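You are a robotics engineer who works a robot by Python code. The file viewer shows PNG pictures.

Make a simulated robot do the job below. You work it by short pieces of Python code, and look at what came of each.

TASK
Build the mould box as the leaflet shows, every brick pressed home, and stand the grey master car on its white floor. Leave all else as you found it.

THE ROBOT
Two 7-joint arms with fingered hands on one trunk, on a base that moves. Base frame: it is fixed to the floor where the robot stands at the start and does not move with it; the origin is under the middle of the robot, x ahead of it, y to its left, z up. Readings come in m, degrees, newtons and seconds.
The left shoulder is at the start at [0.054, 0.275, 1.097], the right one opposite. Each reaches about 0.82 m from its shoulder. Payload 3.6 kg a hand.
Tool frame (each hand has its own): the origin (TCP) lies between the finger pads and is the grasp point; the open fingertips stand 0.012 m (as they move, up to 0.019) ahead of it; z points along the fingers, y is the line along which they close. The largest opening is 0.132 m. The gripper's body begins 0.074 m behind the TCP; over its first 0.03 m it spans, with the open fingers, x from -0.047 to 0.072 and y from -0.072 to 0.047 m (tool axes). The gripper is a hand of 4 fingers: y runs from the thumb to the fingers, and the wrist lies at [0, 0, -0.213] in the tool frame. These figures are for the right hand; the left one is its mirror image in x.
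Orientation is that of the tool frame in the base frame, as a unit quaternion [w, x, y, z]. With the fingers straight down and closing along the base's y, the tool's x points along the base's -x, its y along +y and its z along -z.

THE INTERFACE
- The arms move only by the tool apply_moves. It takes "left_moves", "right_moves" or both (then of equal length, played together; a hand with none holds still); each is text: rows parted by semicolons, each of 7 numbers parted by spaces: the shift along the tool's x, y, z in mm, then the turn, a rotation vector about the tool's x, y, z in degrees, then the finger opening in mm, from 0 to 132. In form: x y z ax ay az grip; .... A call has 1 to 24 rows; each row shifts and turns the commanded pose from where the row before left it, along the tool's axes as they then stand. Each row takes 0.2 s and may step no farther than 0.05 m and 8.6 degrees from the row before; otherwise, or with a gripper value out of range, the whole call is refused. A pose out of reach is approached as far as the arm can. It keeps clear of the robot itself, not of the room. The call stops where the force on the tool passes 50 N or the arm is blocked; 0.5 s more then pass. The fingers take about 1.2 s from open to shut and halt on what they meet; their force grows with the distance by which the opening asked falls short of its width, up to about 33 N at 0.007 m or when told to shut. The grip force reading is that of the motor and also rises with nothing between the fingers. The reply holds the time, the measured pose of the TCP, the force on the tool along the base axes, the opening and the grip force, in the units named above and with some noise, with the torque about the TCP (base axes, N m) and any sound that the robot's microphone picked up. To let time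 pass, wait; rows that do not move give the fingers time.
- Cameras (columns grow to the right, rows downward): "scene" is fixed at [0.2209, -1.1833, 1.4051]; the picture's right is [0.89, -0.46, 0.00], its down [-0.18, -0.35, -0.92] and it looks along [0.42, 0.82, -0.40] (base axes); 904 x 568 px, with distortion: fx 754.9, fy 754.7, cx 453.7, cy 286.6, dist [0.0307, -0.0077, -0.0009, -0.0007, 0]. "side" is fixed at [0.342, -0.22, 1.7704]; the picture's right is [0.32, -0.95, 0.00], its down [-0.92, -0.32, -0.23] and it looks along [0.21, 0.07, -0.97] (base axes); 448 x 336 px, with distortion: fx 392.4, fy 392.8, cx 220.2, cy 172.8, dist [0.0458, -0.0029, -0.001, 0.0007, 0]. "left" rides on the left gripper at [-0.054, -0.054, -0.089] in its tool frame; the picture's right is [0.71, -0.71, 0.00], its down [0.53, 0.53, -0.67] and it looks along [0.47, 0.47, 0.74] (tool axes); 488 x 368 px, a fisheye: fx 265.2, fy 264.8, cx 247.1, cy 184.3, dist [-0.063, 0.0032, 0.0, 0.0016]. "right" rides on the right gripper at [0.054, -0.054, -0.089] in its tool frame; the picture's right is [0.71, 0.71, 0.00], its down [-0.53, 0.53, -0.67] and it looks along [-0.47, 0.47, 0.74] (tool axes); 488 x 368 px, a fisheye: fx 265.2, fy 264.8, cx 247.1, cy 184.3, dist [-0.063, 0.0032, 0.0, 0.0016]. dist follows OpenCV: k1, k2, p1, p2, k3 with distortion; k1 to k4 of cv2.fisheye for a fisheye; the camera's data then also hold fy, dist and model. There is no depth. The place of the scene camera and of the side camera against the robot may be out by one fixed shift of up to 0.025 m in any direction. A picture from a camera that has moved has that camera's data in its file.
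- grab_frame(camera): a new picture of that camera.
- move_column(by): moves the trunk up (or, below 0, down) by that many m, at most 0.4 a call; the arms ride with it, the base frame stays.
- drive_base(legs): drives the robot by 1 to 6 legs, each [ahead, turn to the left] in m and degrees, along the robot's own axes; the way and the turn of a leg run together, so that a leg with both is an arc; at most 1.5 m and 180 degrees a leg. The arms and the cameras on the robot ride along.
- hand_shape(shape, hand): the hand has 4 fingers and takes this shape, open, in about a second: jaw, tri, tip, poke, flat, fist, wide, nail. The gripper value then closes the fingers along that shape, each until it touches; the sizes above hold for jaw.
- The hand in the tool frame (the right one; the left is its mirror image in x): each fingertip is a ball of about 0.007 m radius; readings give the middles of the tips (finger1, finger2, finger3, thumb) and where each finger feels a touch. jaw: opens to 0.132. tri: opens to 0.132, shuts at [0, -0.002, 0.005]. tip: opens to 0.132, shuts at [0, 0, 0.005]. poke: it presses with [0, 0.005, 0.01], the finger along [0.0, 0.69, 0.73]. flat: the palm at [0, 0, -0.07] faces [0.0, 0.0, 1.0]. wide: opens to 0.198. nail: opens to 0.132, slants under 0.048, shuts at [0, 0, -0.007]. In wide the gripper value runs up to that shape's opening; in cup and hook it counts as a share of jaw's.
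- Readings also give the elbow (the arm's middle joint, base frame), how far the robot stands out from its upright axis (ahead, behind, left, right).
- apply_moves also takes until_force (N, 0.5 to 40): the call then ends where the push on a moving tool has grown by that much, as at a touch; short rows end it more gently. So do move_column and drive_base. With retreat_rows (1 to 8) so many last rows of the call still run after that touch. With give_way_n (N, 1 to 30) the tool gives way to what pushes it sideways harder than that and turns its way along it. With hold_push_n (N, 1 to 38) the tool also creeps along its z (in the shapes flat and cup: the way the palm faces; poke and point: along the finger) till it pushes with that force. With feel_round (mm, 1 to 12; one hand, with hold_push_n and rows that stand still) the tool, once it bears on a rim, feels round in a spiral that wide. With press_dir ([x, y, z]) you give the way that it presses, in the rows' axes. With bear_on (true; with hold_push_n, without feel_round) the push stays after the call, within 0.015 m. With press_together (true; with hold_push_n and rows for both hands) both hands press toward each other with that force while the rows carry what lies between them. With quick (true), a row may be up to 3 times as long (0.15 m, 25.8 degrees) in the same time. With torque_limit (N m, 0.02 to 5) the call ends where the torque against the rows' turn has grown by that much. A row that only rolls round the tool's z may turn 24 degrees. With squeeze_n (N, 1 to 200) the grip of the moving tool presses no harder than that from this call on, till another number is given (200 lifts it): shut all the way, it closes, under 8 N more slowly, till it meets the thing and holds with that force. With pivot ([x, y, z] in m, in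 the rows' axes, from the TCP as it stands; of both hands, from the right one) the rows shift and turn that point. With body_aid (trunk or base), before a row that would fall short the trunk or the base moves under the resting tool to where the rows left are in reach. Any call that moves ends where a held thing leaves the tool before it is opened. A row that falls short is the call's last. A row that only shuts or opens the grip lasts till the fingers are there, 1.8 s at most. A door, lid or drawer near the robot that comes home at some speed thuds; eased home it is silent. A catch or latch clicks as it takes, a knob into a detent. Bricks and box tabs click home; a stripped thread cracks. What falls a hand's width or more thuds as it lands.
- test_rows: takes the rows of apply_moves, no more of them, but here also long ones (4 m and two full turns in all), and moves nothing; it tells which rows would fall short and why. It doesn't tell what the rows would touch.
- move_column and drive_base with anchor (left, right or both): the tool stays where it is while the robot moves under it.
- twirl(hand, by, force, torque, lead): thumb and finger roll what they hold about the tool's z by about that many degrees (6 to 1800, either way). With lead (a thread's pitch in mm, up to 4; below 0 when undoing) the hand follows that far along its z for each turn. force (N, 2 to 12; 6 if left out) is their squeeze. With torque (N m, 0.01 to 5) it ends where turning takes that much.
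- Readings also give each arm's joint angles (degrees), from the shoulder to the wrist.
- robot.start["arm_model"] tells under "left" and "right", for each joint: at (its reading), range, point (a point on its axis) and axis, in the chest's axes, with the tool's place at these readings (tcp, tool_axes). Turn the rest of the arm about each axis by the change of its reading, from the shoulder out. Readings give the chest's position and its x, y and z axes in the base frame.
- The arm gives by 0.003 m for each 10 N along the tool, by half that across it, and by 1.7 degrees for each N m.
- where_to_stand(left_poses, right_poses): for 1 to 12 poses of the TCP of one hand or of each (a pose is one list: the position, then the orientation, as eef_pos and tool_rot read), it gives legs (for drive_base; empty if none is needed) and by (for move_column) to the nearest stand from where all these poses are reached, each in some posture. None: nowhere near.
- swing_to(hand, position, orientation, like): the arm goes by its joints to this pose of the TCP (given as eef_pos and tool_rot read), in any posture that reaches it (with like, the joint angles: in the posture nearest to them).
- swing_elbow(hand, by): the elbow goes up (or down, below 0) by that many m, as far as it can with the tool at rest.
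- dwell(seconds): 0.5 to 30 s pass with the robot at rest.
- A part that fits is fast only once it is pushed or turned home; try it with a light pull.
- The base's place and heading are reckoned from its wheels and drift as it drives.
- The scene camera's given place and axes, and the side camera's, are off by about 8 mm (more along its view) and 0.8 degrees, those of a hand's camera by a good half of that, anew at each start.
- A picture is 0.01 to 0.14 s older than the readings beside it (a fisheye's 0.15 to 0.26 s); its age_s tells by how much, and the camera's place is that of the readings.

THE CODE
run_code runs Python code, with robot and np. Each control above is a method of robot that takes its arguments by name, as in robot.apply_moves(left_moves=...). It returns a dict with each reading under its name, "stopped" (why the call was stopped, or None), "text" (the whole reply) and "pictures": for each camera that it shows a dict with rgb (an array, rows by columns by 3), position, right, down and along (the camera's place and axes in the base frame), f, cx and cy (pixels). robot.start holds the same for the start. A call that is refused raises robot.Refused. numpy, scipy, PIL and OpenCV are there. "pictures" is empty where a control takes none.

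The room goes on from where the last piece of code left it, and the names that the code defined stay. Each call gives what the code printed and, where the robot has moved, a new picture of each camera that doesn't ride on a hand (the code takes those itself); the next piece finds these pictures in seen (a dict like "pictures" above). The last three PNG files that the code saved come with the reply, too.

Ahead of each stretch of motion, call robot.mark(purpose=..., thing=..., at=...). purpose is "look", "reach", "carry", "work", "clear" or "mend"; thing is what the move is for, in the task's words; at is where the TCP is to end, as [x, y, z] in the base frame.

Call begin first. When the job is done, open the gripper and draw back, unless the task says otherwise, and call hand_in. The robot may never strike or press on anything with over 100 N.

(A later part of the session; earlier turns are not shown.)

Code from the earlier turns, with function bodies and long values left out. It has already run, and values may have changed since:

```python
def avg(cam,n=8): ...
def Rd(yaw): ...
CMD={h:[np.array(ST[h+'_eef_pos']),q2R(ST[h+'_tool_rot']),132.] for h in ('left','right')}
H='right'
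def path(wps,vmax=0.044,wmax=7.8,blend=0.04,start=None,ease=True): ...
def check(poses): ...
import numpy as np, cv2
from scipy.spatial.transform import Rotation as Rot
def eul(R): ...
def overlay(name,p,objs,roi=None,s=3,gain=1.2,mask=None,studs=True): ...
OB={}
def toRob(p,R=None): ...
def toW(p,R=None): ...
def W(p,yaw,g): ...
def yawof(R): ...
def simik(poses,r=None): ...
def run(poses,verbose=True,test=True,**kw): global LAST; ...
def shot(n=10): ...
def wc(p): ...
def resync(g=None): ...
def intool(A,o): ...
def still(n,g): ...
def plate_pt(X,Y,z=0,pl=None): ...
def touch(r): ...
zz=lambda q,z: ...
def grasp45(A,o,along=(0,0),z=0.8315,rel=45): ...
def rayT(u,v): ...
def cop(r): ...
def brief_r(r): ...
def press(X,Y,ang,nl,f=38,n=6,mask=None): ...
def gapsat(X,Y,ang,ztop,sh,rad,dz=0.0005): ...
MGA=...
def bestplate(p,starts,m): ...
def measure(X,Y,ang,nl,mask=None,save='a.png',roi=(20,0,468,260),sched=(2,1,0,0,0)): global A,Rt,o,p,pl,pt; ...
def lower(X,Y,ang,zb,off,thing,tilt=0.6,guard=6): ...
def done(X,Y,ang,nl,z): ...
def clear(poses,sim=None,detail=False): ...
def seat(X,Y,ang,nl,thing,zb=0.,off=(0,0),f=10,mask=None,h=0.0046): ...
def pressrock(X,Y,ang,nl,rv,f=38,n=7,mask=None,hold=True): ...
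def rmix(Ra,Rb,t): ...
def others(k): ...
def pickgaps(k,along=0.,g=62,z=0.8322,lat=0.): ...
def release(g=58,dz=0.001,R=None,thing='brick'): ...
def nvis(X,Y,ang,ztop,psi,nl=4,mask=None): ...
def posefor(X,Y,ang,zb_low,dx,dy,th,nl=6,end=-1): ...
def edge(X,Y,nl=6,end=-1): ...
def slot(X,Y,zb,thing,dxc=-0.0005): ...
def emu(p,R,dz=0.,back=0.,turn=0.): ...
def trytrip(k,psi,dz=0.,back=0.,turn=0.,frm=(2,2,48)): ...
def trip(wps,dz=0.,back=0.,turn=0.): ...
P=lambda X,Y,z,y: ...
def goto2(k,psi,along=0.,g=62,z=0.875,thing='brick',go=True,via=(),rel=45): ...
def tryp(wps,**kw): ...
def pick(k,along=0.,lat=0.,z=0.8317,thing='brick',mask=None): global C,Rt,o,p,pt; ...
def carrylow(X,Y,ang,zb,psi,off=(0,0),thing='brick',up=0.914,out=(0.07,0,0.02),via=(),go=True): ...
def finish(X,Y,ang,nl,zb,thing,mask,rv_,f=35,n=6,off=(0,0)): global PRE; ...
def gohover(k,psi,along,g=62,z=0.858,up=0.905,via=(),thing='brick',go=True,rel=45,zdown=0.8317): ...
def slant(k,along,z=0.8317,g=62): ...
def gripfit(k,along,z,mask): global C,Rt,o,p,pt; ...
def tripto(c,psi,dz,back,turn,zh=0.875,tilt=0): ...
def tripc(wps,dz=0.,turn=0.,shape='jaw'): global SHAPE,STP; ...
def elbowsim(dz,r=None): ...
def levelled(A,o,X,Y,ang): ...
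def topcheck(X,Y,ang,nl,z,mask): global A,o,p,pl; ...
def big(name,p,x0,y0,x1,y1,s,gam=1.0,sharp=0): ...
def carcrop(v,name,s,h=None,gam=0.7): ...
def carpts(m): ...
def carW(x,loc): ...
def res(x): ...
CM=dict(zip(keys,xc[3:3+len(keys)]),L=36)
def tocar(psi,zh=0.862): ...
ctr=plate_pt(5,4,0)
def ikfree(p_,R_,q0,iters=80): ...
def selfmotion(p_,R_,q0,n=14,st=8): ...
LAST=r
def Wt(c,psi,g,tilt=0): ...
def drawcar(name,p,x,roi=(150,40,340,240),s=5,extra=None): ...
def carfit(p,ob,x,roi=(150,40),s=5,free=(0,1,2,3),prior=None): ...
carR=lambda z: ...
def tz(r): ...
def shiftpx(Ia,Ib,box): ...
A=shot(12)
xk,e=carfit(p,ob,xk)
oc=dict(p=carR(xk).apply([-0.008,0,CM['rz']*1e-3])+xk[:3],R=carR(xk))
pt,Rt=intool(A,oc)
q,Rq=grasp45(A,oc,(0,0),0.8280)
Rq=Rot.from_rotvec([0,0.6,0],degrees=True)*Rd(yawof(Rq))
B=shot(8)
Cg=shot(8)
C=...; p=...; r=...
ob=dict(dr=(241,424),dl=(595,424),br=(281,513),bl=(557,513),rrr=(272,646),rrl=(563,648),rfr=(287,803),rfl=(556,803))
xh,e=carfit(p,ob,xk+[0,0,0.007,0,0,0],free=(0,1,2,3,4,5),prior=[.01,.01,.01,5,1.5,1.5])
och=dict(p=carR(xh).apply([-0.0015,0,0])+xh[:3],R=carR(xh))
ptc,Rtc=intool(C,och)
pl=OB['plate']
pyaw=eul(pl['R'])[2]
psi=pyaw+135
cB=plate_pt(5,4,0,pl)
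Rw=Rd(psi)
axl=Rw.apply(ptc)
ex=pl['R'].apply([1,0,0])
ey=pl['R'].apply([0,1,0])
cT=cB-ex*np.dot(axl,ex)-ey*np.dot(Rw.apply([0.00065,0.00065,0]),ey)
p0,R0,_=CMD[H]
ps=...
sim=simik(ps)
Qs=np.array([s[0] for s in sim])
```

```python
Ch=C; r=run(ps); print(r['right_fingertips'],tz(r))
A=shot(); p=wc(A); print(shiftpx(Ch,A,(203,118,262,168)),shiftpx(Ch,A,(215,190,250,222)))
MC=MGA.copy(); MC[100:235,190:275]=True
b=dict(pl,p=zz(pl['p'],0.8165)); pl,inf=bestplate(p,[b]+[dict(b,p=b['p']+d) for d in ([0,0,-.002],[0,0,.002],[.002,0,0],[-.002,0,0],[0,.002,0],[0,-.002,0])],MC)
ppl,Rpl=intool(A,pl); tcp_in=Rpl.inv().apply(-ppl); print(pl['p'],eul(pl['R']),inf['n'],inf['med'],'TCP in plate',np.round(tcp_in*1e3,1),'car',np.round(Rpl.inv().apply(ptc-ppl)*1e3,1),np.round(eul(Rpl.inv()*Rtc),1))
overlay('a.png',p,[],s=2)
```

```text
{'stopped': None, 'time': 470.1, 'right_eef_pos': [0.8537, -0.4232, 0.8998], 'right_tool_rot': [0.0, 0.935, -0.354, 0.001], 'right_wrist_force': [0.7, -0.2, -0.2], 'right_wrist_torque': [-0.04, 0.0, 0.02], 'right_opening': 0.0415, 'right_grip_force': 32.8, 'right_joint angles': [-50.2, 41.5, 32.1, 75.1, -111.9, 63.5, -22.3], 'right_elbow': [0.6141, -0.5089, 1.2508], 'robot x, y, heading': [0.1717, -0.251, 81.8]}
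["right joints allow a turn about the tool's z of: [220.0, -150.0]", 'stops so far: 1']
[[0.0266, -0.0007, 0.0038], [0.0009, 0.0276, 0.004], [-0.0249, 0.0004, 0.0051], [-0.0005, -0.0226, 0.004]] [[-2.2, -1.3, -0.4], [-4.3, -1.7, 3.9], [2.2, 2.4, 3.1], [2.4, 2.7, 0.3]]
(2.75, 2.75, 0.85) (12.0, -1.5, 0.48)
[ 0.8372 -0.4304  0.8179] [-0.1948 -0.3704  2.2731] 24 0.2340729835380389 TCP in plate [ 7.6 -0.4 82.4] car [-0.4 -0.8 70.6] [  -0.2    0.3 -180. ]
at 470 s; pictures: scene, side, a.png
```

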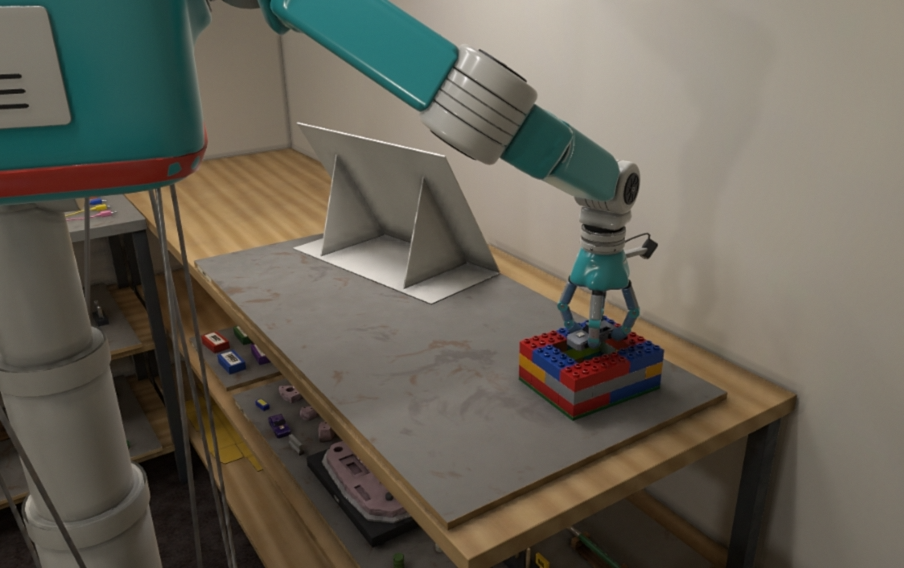

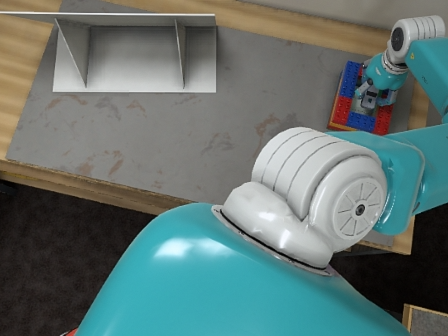

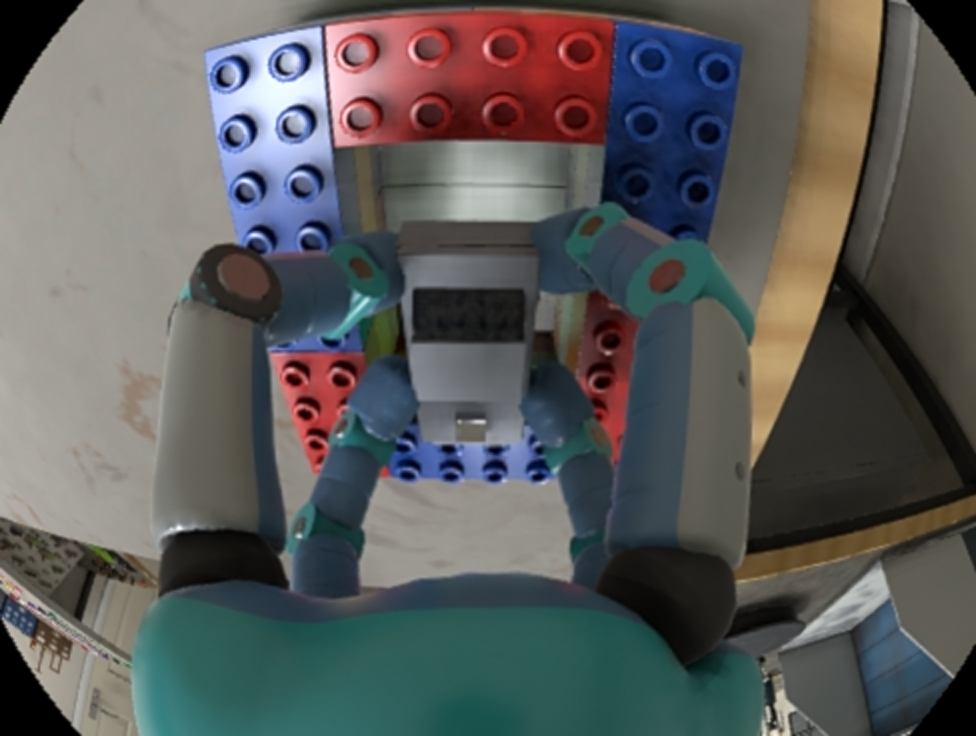

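```python
p0,R0,_=CMD[H]; eyr=toRob(pl['p'],pl['R'])[1].apply([0,1,0]); eyr[2]=0; q=p0+eyr*0.0011
robot.mark(purpose='carry',thing='grey master car',at=list(map(float,zz(q,0.873))))
r=run([(zz(q,z_),R0,0) for z_ in (0.892,0.884,0.879,0.875,0.872,0.869,0.866)],until_force=2.5,verbose=False); print(r['stopped'],r['right_eef_pos'],r['right_wrist_force'],r['right_wrist_torque'],r['right_opening'],r['right_grip_force'],r['right_fingertips'],touch(r))
if r['short']: print(resync(0),CMD[H][0])
A=shot(); p=wc(A); pl2,inf=bestplate(p,[b]+[dict(b,p=b['p']+d) for d in ([0,0,-.002],[0,0,.002],[.002,0,0],[-.002,0,0],[0,.002,0],[0,-.002,0])],MC)
ppl,Rpl=intool(A,pl2); print(pl2['p'],inf['n'],inf['med'],'TCP in plate',np.round(Rpl.inv().apply(-ppl)*1e3,1),'car',np.round(Rpl.inv().apply(ptc-ppl)*1e3,1)); overlay('a.png',p,[],s=2)
```

```text
stopped in row 6 (right hand): the force on the tool changed by as much as was asked; the commanded pose now lies on the row's line, as far along as the tool got [0.8532, -0.421, 0.8742] [0.0, -1.8, 2.3] [0.03, 0.09, 0.03] 0.0417 33.0 [[0.0266, -0.0007, 0.0038], [0.0009, 0.0276, 0.004], [-0.0249, 0.0004, 0.0051], [-0.0005, -0.0226, 0.004]] ['right_touch: [[0.0252, -0.0023, 0.0035], [-0.0027, 0.0261, 0.0081], [-0.0226, 0.0031, 0.0073], [0.0019, -0.0207, 0.004]]']
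0.0005939914315708333 [ 0.8544 -0.4214  0.874 ]
[ 0.836  -0.4286  0.8181] 26 0.26664159174440816 TCP in plate [ 8.   0.  56.8] car [ 0.1 -0.5 45. ]
at 472 s; pictures: scene, side, a.png
```

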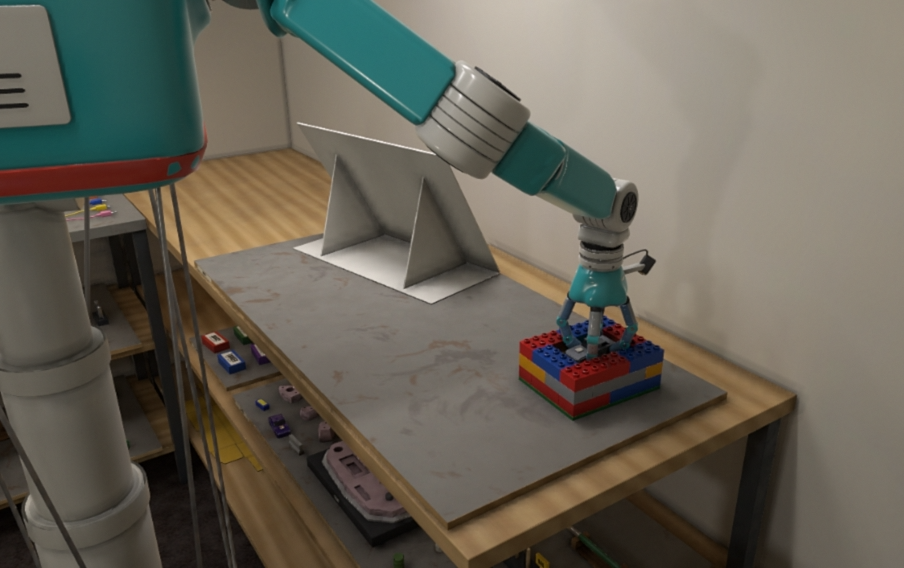

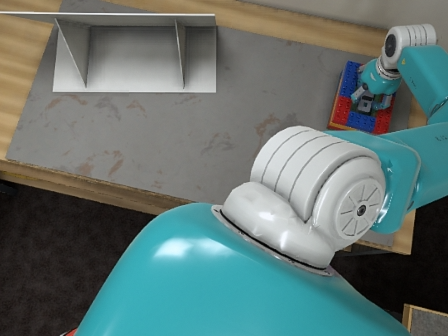

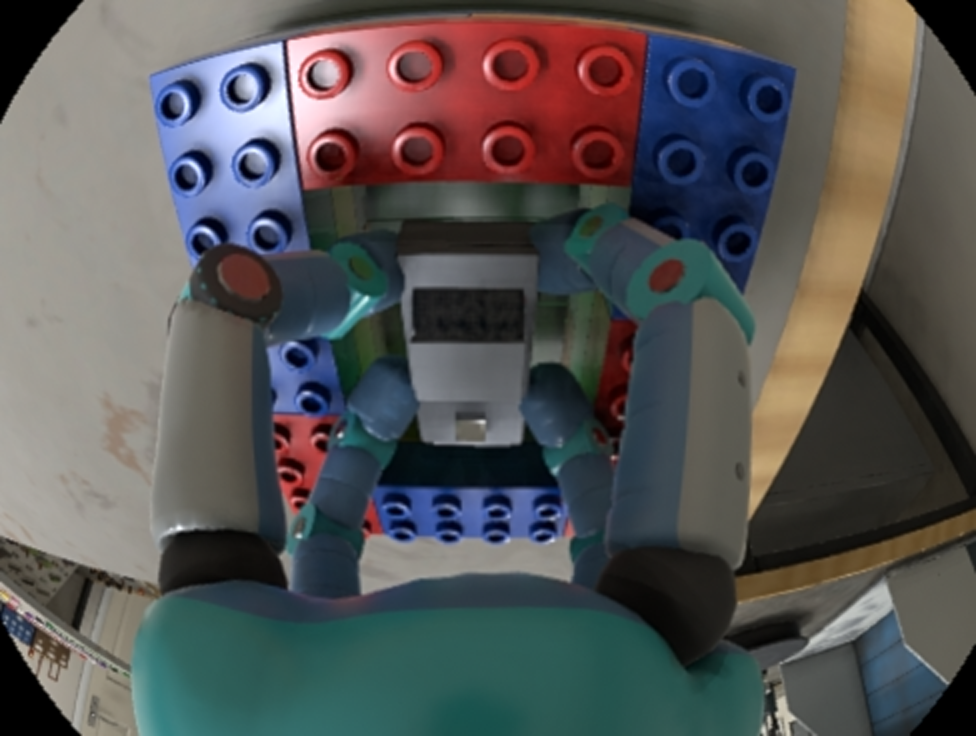

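```python
p0,R0,_=CMD[H]; q=p0-eyr*0.0004
robot.mark(purpose='clear',thing='grey master car',at=list(map(float,zz(q,0.8785))))
r=run([(zz(q,0.8778),R0,0),(zz(q,0.8786),R0,50),(zz(q,0.8786),R0,50)],verbose=False); print(r['stopped'],r['time'],r['right_eef_pos'],r['right_wrist_force'],r['right_opening'],r['right_grip_force'],r['right_fingertips'],touch(r),[l for l in r['text'].split('\n') if 'heard' in l])
A=shot(); p=wc(A); overlay('a.png',p,[],s=2)
```

```text
None 473.4 [0.8551, -0.4225, 0.8777] [-0.3, 0.4, 0.0] 0.0502 0.1 [[0.0311, 0.0004, 0.0039], [-0.0006, 0.0312, 0.0042], [-0.0284, -0.0005, 0.0035], [-0.0002, -0.0285, 0.0048]] ['right_touch: [[0.0271, -0.0036, 0.004], -, -, -]'] []
at 473 s; pictures: scene, side, a.png
```

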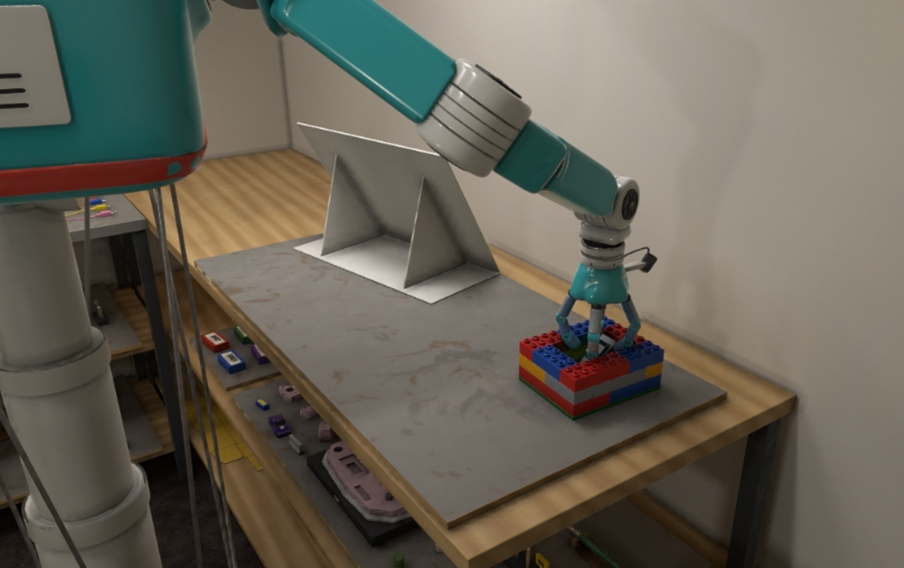

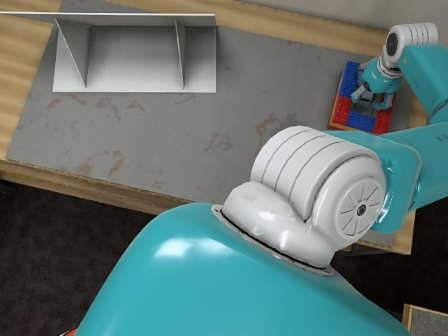

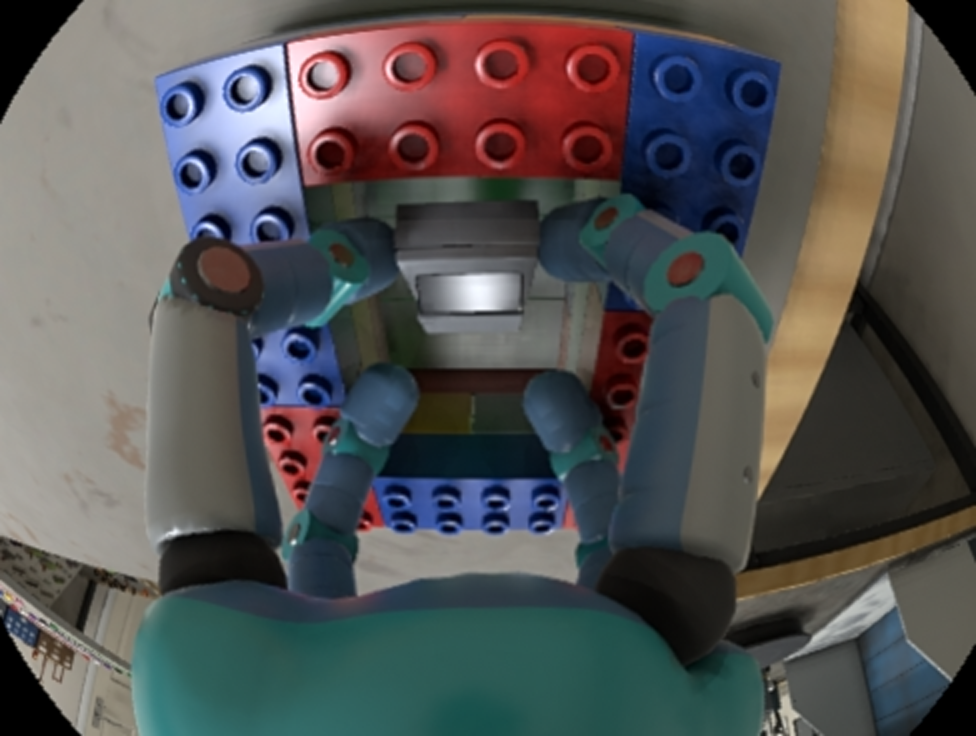

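```python
A=shot(16); p=wc(A); big('a.png',p,170,80,300,210,7,0.7,0.5); big('b.png',avg('scene',20),550,310,650,385,10,0.7,1.0); big('c.png',avg('side',20),335,65,405,135,12,0.7,1.0); None
```

```text
at 473 s; pictures: a.png, b.png, c.png
```

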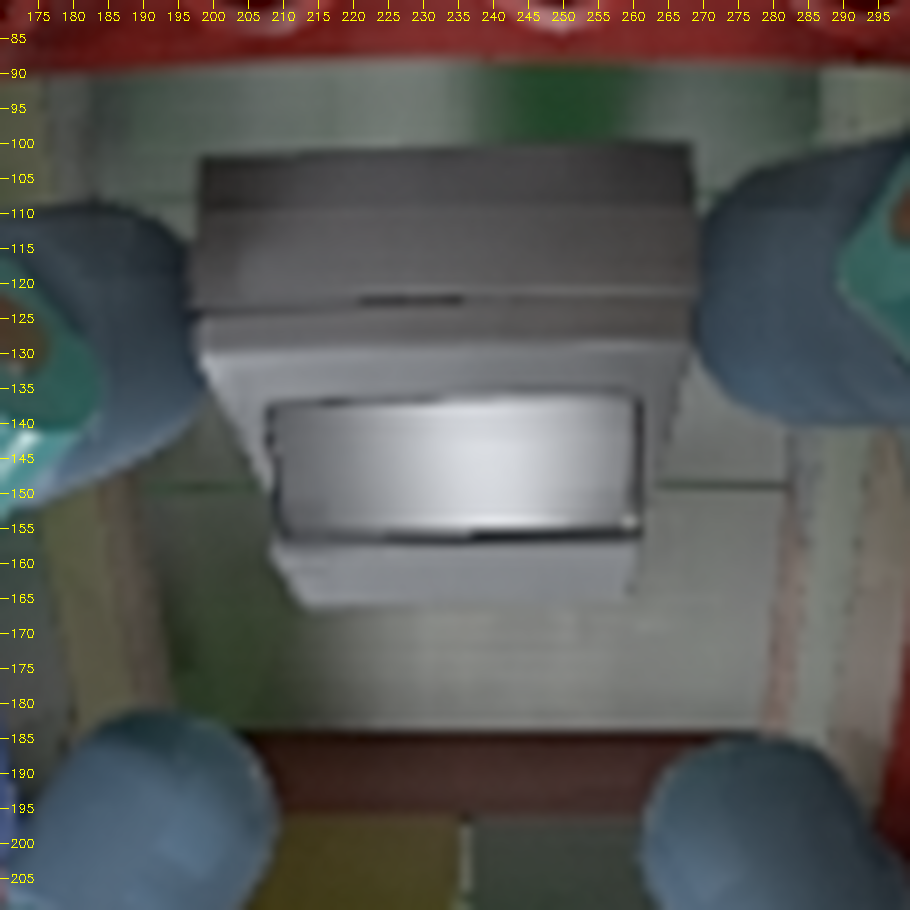

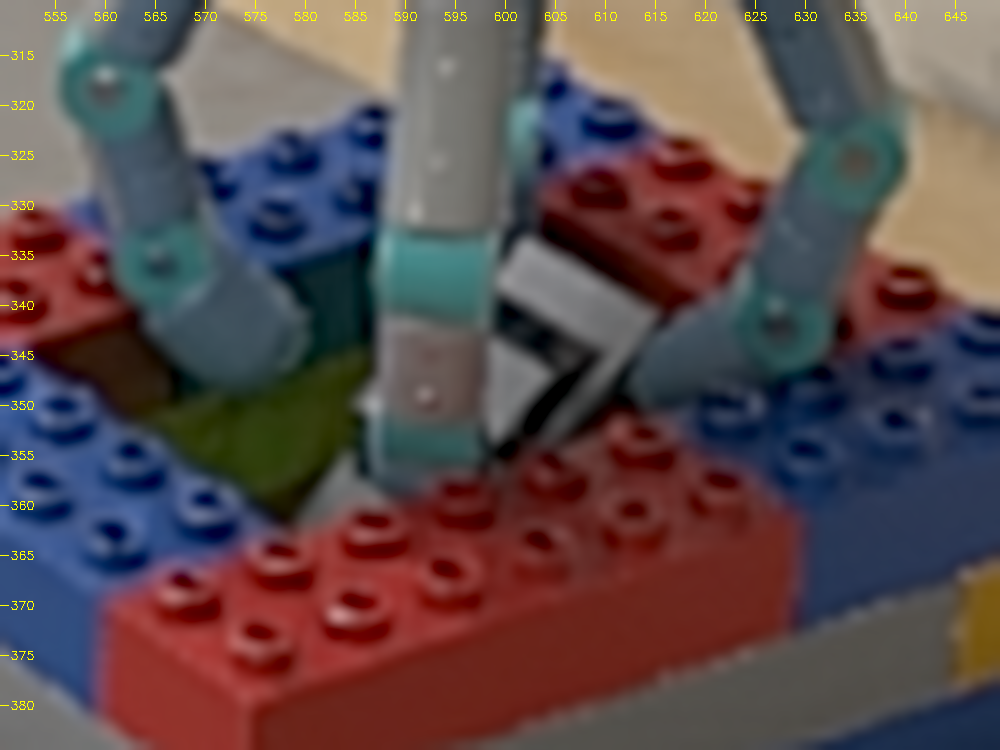

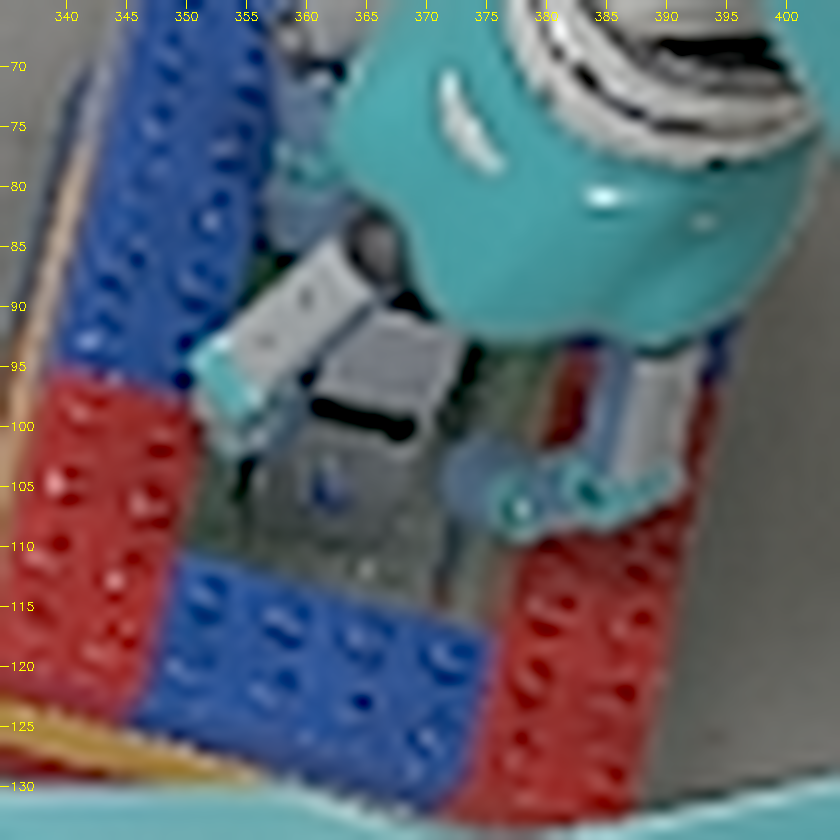

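```python
_cp=carpts
def carpts(m):
    d=_cp(m); d['brr']=[-m['L'],-m['bw'],m['bz']]; return d
MC2=MGA.copy(); MC2[95:170,190:275]=True
pl2,inf=bestplate(p,[b]+[dict(b,p=b['p']+d) for d in ([0,0,-.002],[0,0,.002],[.002,0,0],[-.002,0,0],[0,.002,0],[0,-.002,0])],MC2)
ob=dict(dr=(200,352),dl=(690,345),br=(267,404),bl=(642,394),rrr=(270,545),rrl=(641,540),rfr=(302,606),rfl=(632,603),brr=(200,157),brl=(692,143))
xt,e=carfit(p,ob,[0.85,-0.429,0.846,182.5,0,48],roi=(170,80),s=7,free=(0,1,2,3,4,5)); print(xt,e)
def inplate(x,L,pl_): return np.round(pl_['R'].inv().apply(carR(x).apply(np.array(L)*1e-3)+x[:3]-pl_['p'])*1e3,1)
print('nose bottom, tail bottom, tail top, front wheel',inplate(xt,[[33,0,1.4],[-36,0,1.4],[-36,0,13.8],[19.4,0,4.5]],pl2))
ppl,Rpl=intool(A,pl2); tips=np.array(LAST['right_fingertips']); tp=Rpl.inv().apply(tips-ppl); print('TCP',np.round(Rpl.inv().apply(-ppl)*1e3,1),'tips',np.round(tp*1e3,1))
print('tips in car',np.round(carR(xt).inv().apply(pl2['R'].apply(tp)+pl2['p']-xt[:3])*1e3,1))
drawcar('a.png',p,None,roi=(170,80,300,210),s=7,extra=lambda L:carR(xt).apply(L*1e-3)+xt[:3])
```

```text
[  0.8506  -0.43     0.846  183.0538  -0.0966  39.1932] 0.5787779386748503
nose bottom, tail bottom, tail top, front wheel [[-12.9  -2.1   9.8]
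 [ 40.7  -1.4  53.2]
 [ 32.9  -1.5  62.8]
 [ -4.3  -2.   20.7]]
TCP [ 8.6 -0.9 60.8] tips [[ 30.3 -23.1  56.9]
 [-13.9 -22.5  56.7]
 [-11.2  19.6  57.2]
 [ 28.6  19.4  55.9]]
tips in car [[-30.1  21.6  11. ]
 [  4.4  20.4  38.7]
 [  1.5 -21.6  37. ]
 [-28.5 -21.   10.9]]
at 473 s; pictures: a.png
```

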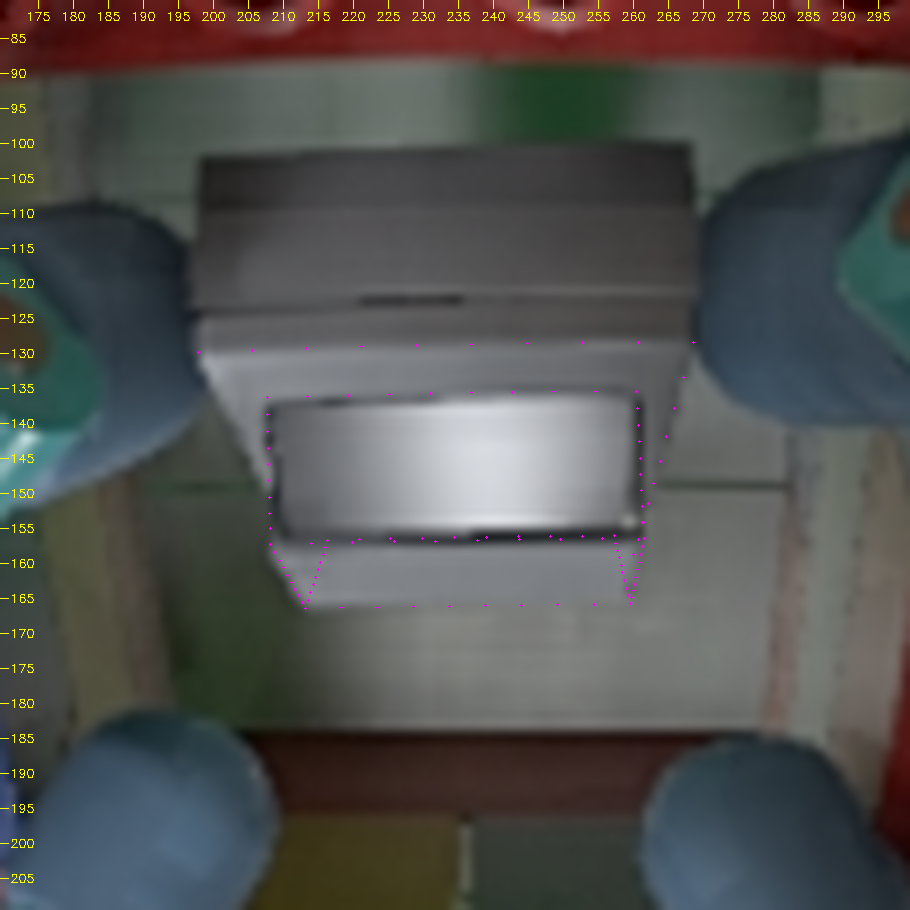

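```python
p0,R0,_=CMD[H]; exr=toRob(pl2['p'],pl2['R'])[1].apply([1,0,0]); exr[2]=0; q=p0-exr*0.017+eyr*0.0005-[0,0,0.001]
robot.mark(purpose='carry',thing='grey master car',at=list(map(float,q)))
r=run([(p0+(q-p0)*f,R0,50) for f in (0.15,0.4,0.65,0.87,1)],verbose=False); print(r['stopped'],r['time'],r['right_eef_pos'],r['right_wrist_force'],r['right_opening'],r['right_grip_force'],r['right_fingertips'],touch(r),[l for l in r['text'].split('\n') if 'heard' in l])
A=shot(12); p=wc(A); overlay('b.png',p,[],s=2); big('a.png',p,170,80,300,210,7,0.7,0.5); None
```

```text
None 474.7 [0.8374, -0.423, 0.8777] [0.4, -1.4, 0.5] 0.0501 0.1 [[0.0306, 0.0002, 0.0052], [-0.0001, 0.0312, 0.0048], [-0.0301, 0.0002, 0.0046], [-0.0001, -0.0303, 0.0047]] ['right_touch: [-, -, [-0.0473, -0.003, -0.0025], -]'] []
at 475 s; pictures: scene, side, b.png, a.png
```

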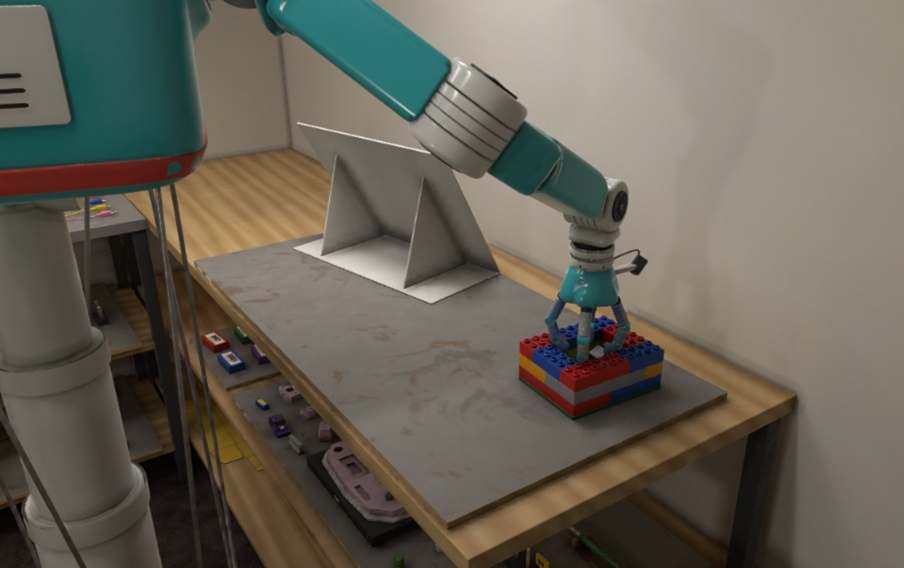

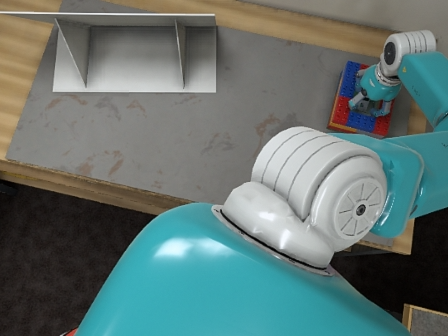

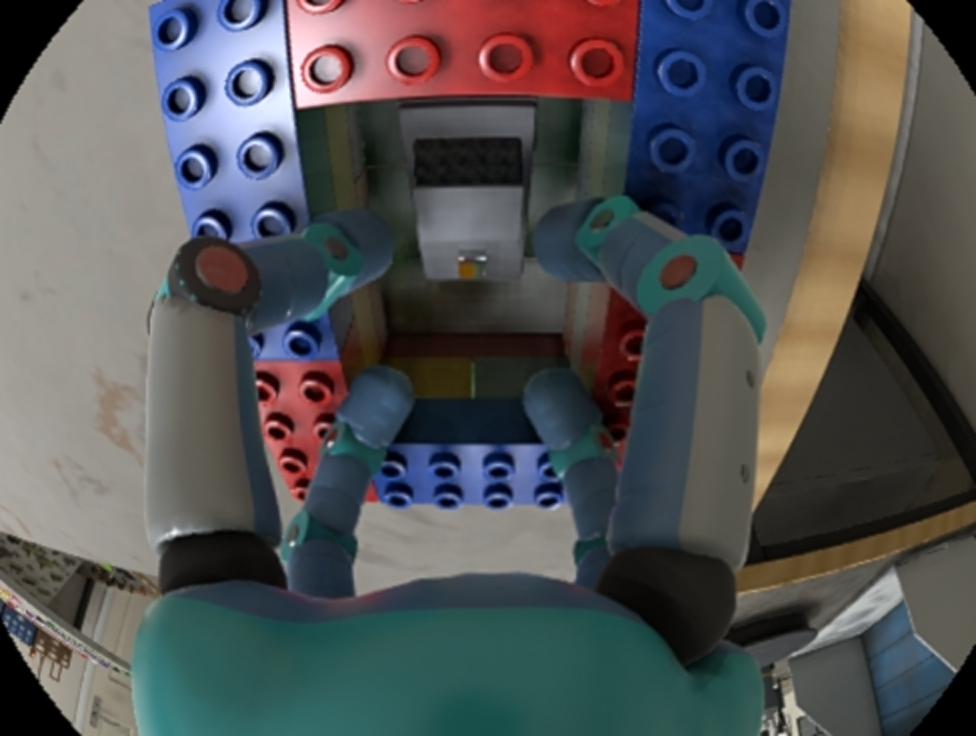

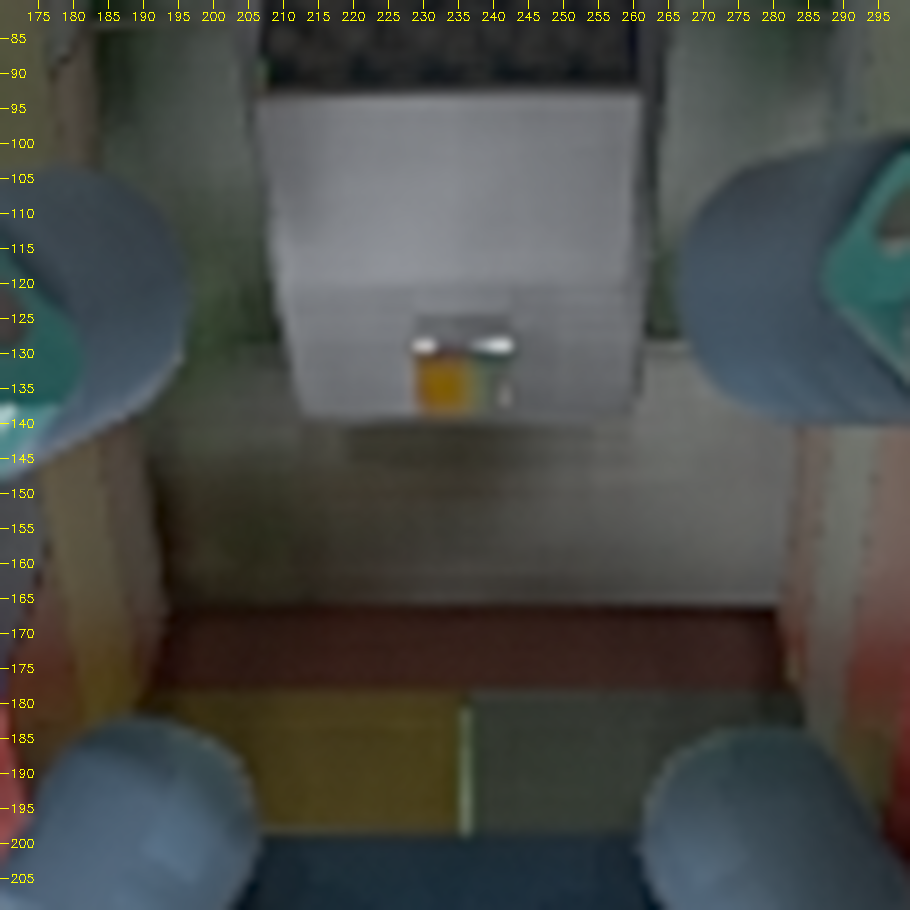

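```python
MC3=MGA.copy(); MC3[45:145,190:275]=True
pl2,inf=bestplate(p,[b]+[dict(b,p=b['p']+d) for d in ([0,0,-.002],[0,0,.002],[.002,0,0],[-.002,0,0],[0,.002,0],[0,-.002,0])],MC3); print(pl2['p'],eul(pl2['R']),inf['n'],inf['med'])
big('a.png',p,170,35,300,165,7,0.6,0.5); big('b.png',avg('scene',20),550,310,650,385,10,0.7,1.0); big('c.png',avg('side',20),335,65,405,135,12,0.7,1.0)
ob=dict(dr=(400,107),dl=(535,106),br=(415,139),bl=(521,140),rrr=(414,187),rrl=(524,187),rfr=(418,241),rfl=(520,241))
xt,e=carfit(p,ob,[0.85,-0.429,0.836,182.5,0,20],roi=(0,0),s=2,free=(0,1,2,3,4,5)); print(xt,e)
print('nose bottom, tail bottom, tail top, front wheel',inplate(xt,[[33,0,1.4],[-36,0,1.4],[-36,0,13.8],[19.4,0,4.5]],pl2))
```

```text
[ 0.8364 -0.4297  0.8172] [-0.2122 -0.1148  2.4878] 21 0.18275623140336866
[  0.8505  -0.4294   0.8375 181.8089  -0.1808  20.3875] 0.6495338067659115
nose bottom, tail bottom, tail top, front wheel [[-17.3   0.   10.1]
 [ 47.4  -0.8  34. ]
 [ 43.1  -0.9  45.7]
 [ -5.6  -0.2  17.8]]
at 475 s; pictures: a.png, b.png, c.png
```

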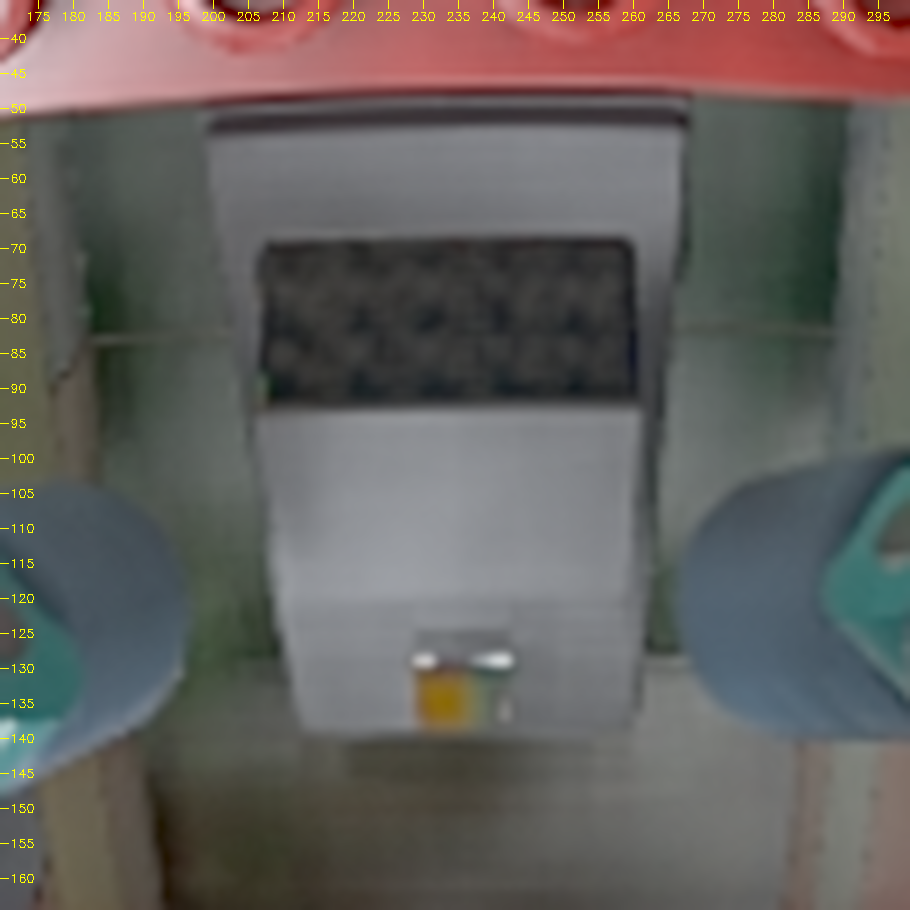

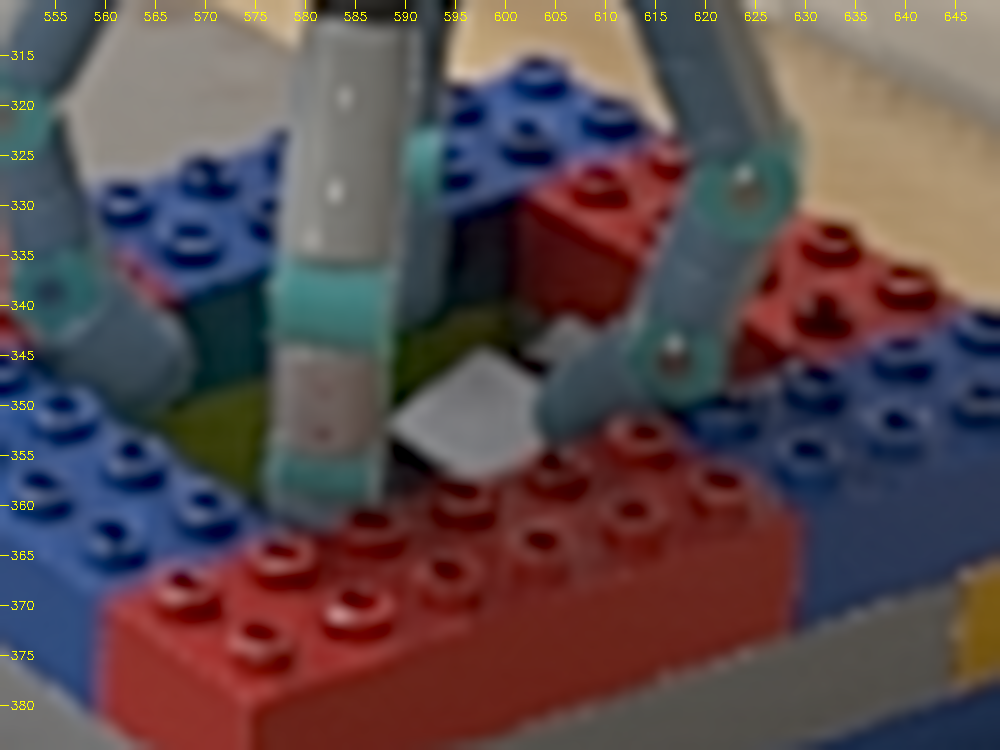

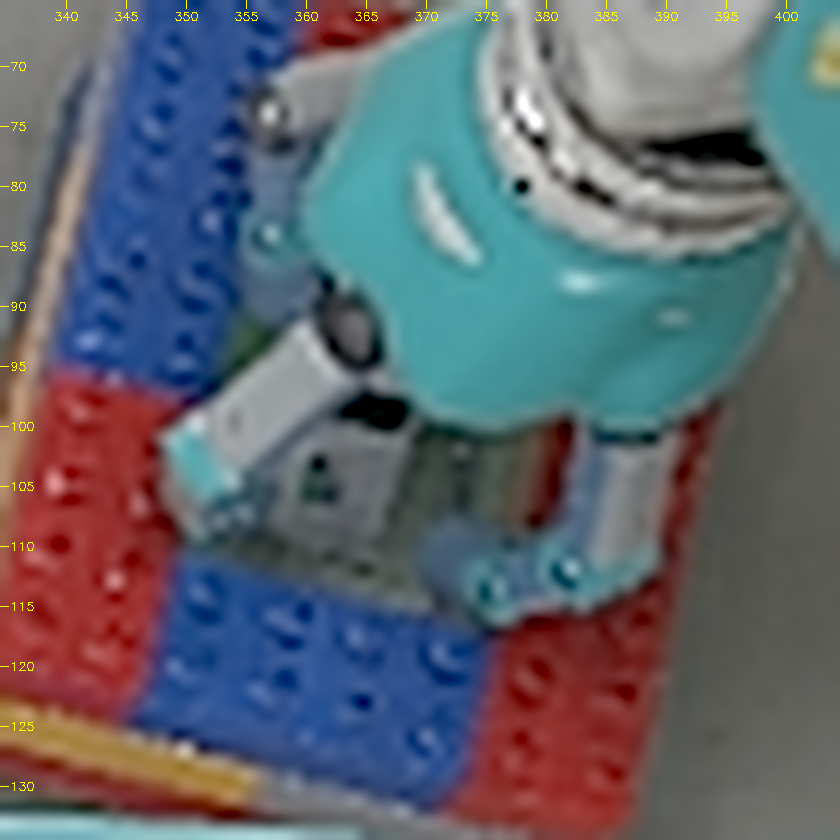

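```python
ppl,Rpl=intool(A,pl2); t0=Rpl.inv().apply(-ppl)*1e3; print('TCP in plate',t0); p0,R0,_=CMD[H]
def PX(X,z,g,Y=0.): return (p0+exr*(X-t0[0])*1e-3+eyr*(Y-t0[1])*1e-3+[0,0,(z-t0[2])*1e-3],R0,g)
psA=[PX(-5,63.5,30),PX(4,64.5,12),PX(15,64.5,6),PX(21,63,6)]
psB=[PX(21,59.5,6),PX(19.5,55.5,6),PX(17.5,51,6),PX(15.5,46.5,6),PX(13.5,42.5,6)]
print(check(psA+psB))
robot.mark(purpose='mend',thing='grey master car',at=list(map(float,psB[-1][0])))
r=run(psA,verbose=False); print(r['stopped'],r['right_eef_pos'],r['right_wrist_force'],r['right_opening'],r['right_fingertips'],touch(r))
if not r['short'] and abs(r['right_wrist_force'][2])<2:
    r=run(psB,until_force=4,verbose=False); print(r['stopped'],r['time'],r['right_eef_pos'],r['right_wrist_force'],r['right_opening'],r['right_fingertips'],touch(r),[l for l in r['text'].split('\n') if 'heard' in l])
    if r['short']: print(resync(6),CMD[H][0])
A2_=shot(12); p=wc(A2_); overlay('a.png',p,[],s=2); big('b.png',avg('scene',20),550,310,650,385,10,0.7,1.0); None
```

```text
TCP in plate [-8.6873 -0.1826 60.5519]
every row is in reach
None [0.8663, -0.4208, 0.8804] [-0.3, -0.7, 0.8] 0.0081 [[0.0083, -0.0003, 0.0037], [0.0, 0.0079, 0.0038], [-0.009, -0.0003, 0.004], [0.0002, -0.0089, 0.0034]] []
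stopped in row 3 (right hand): the force on the tool changed by as much as was asked; the commanded pose now lies on the row's line, as far along as the tool got 477.1 [0.8667, -0.4194, 0.8777] [0.7, 0.1, 2.5] 0.0058 [[0.0091, -0.0006, 0.0047], [0.0006, 0.0097, 0.0051], [-0.0089, -0.0001, 0.0044], [0.0001, -0.0092, 0.0049]] ['right_touch: [[0.0076, 0.0023, 0.0112], -, -, -]'] []
0.0003783104183794151 [ 0.8668 -0.4206  0.8758]
at 477 s; pictures: scene, side, a.png, b.png
```

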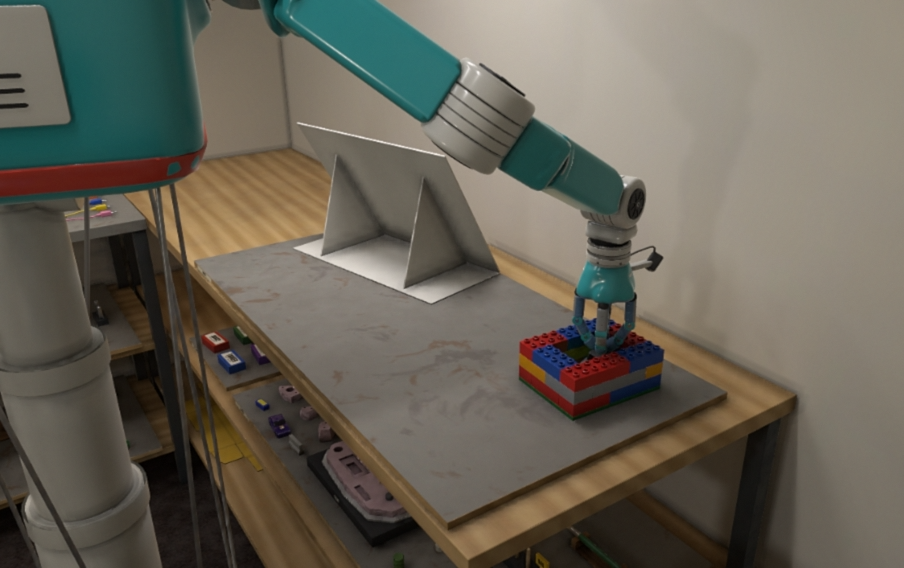

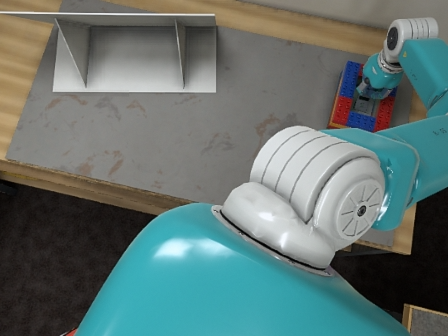

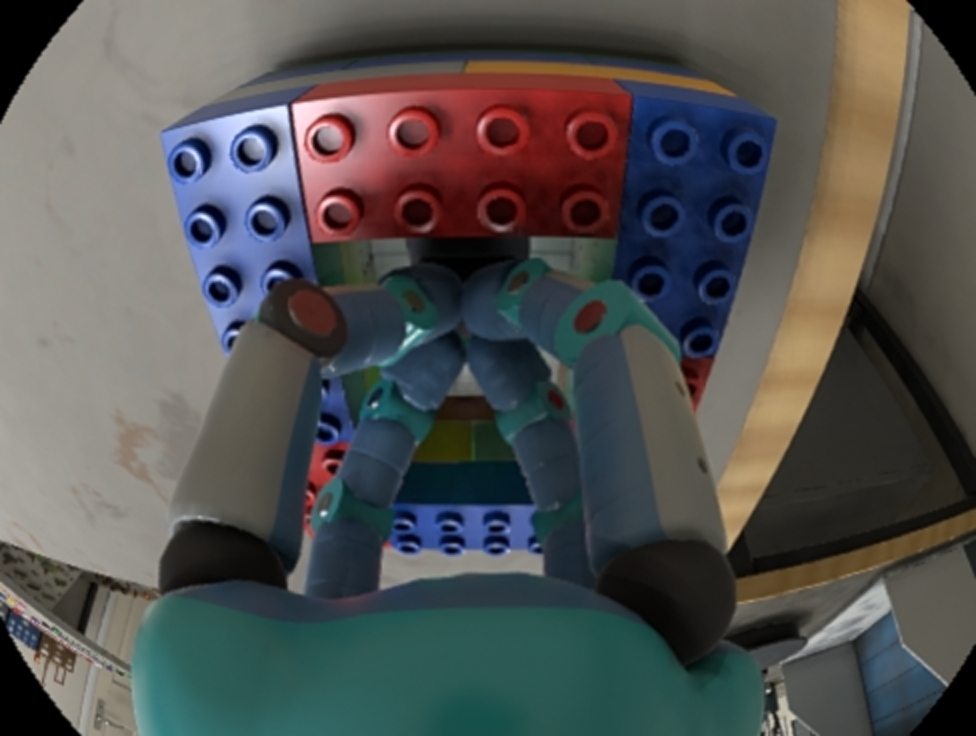

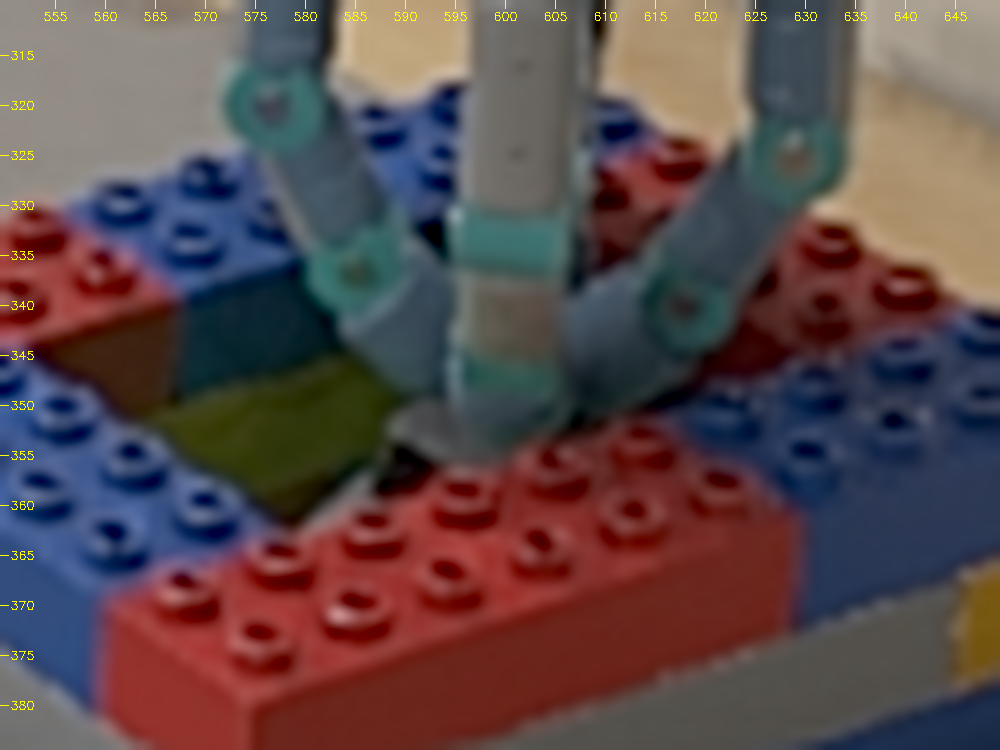

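```python
p0,R0,_=CMD[H]; robot.mark(purpose='mend',thing='grey master car',at=list(map(float,p0-exr*0.012-[0,0,0.018])))
ps=[(p0-exr*0.012*(i+1)/10,R0,6) for i in range(10)]
r=run(ps,hold_push_n=3,verbose=False); print(resync(6),r['stopped'],r['time'],r['right_eef_pos'],CMD[H][0],r['right_wrist_force'],r['right_opening'],r['right_fingertips'],touch(r),[l for l in r['text'].split('\n') if 'heard' in l])
A2_=shot(12); p=wc(A2_); overlay('a.png',p,[],s=2); big('b.png',avg('scene',20),550,310,650,385,10,0.7,1.0); big('c.png',avg('side',20),335,65,405,135,12,0.7,1.0); None
```

```text
0.00039818581300713894 None 479.5 [0.8546, -0.421, 0.8762] [ 0.8546 -0.4206  0.8754] [-0.3, 0.7, -0.8] 0.006 [[0.0106, -0.0002, 0.0055], [0.0006, 0.0097, 0.0051], [-0.0089, -0.0001, 0.0044], [0.0001, -0.0092, 0.0049]] [] []
at 479 s; pictures: scene, side, a.png, b.png, c.png
```

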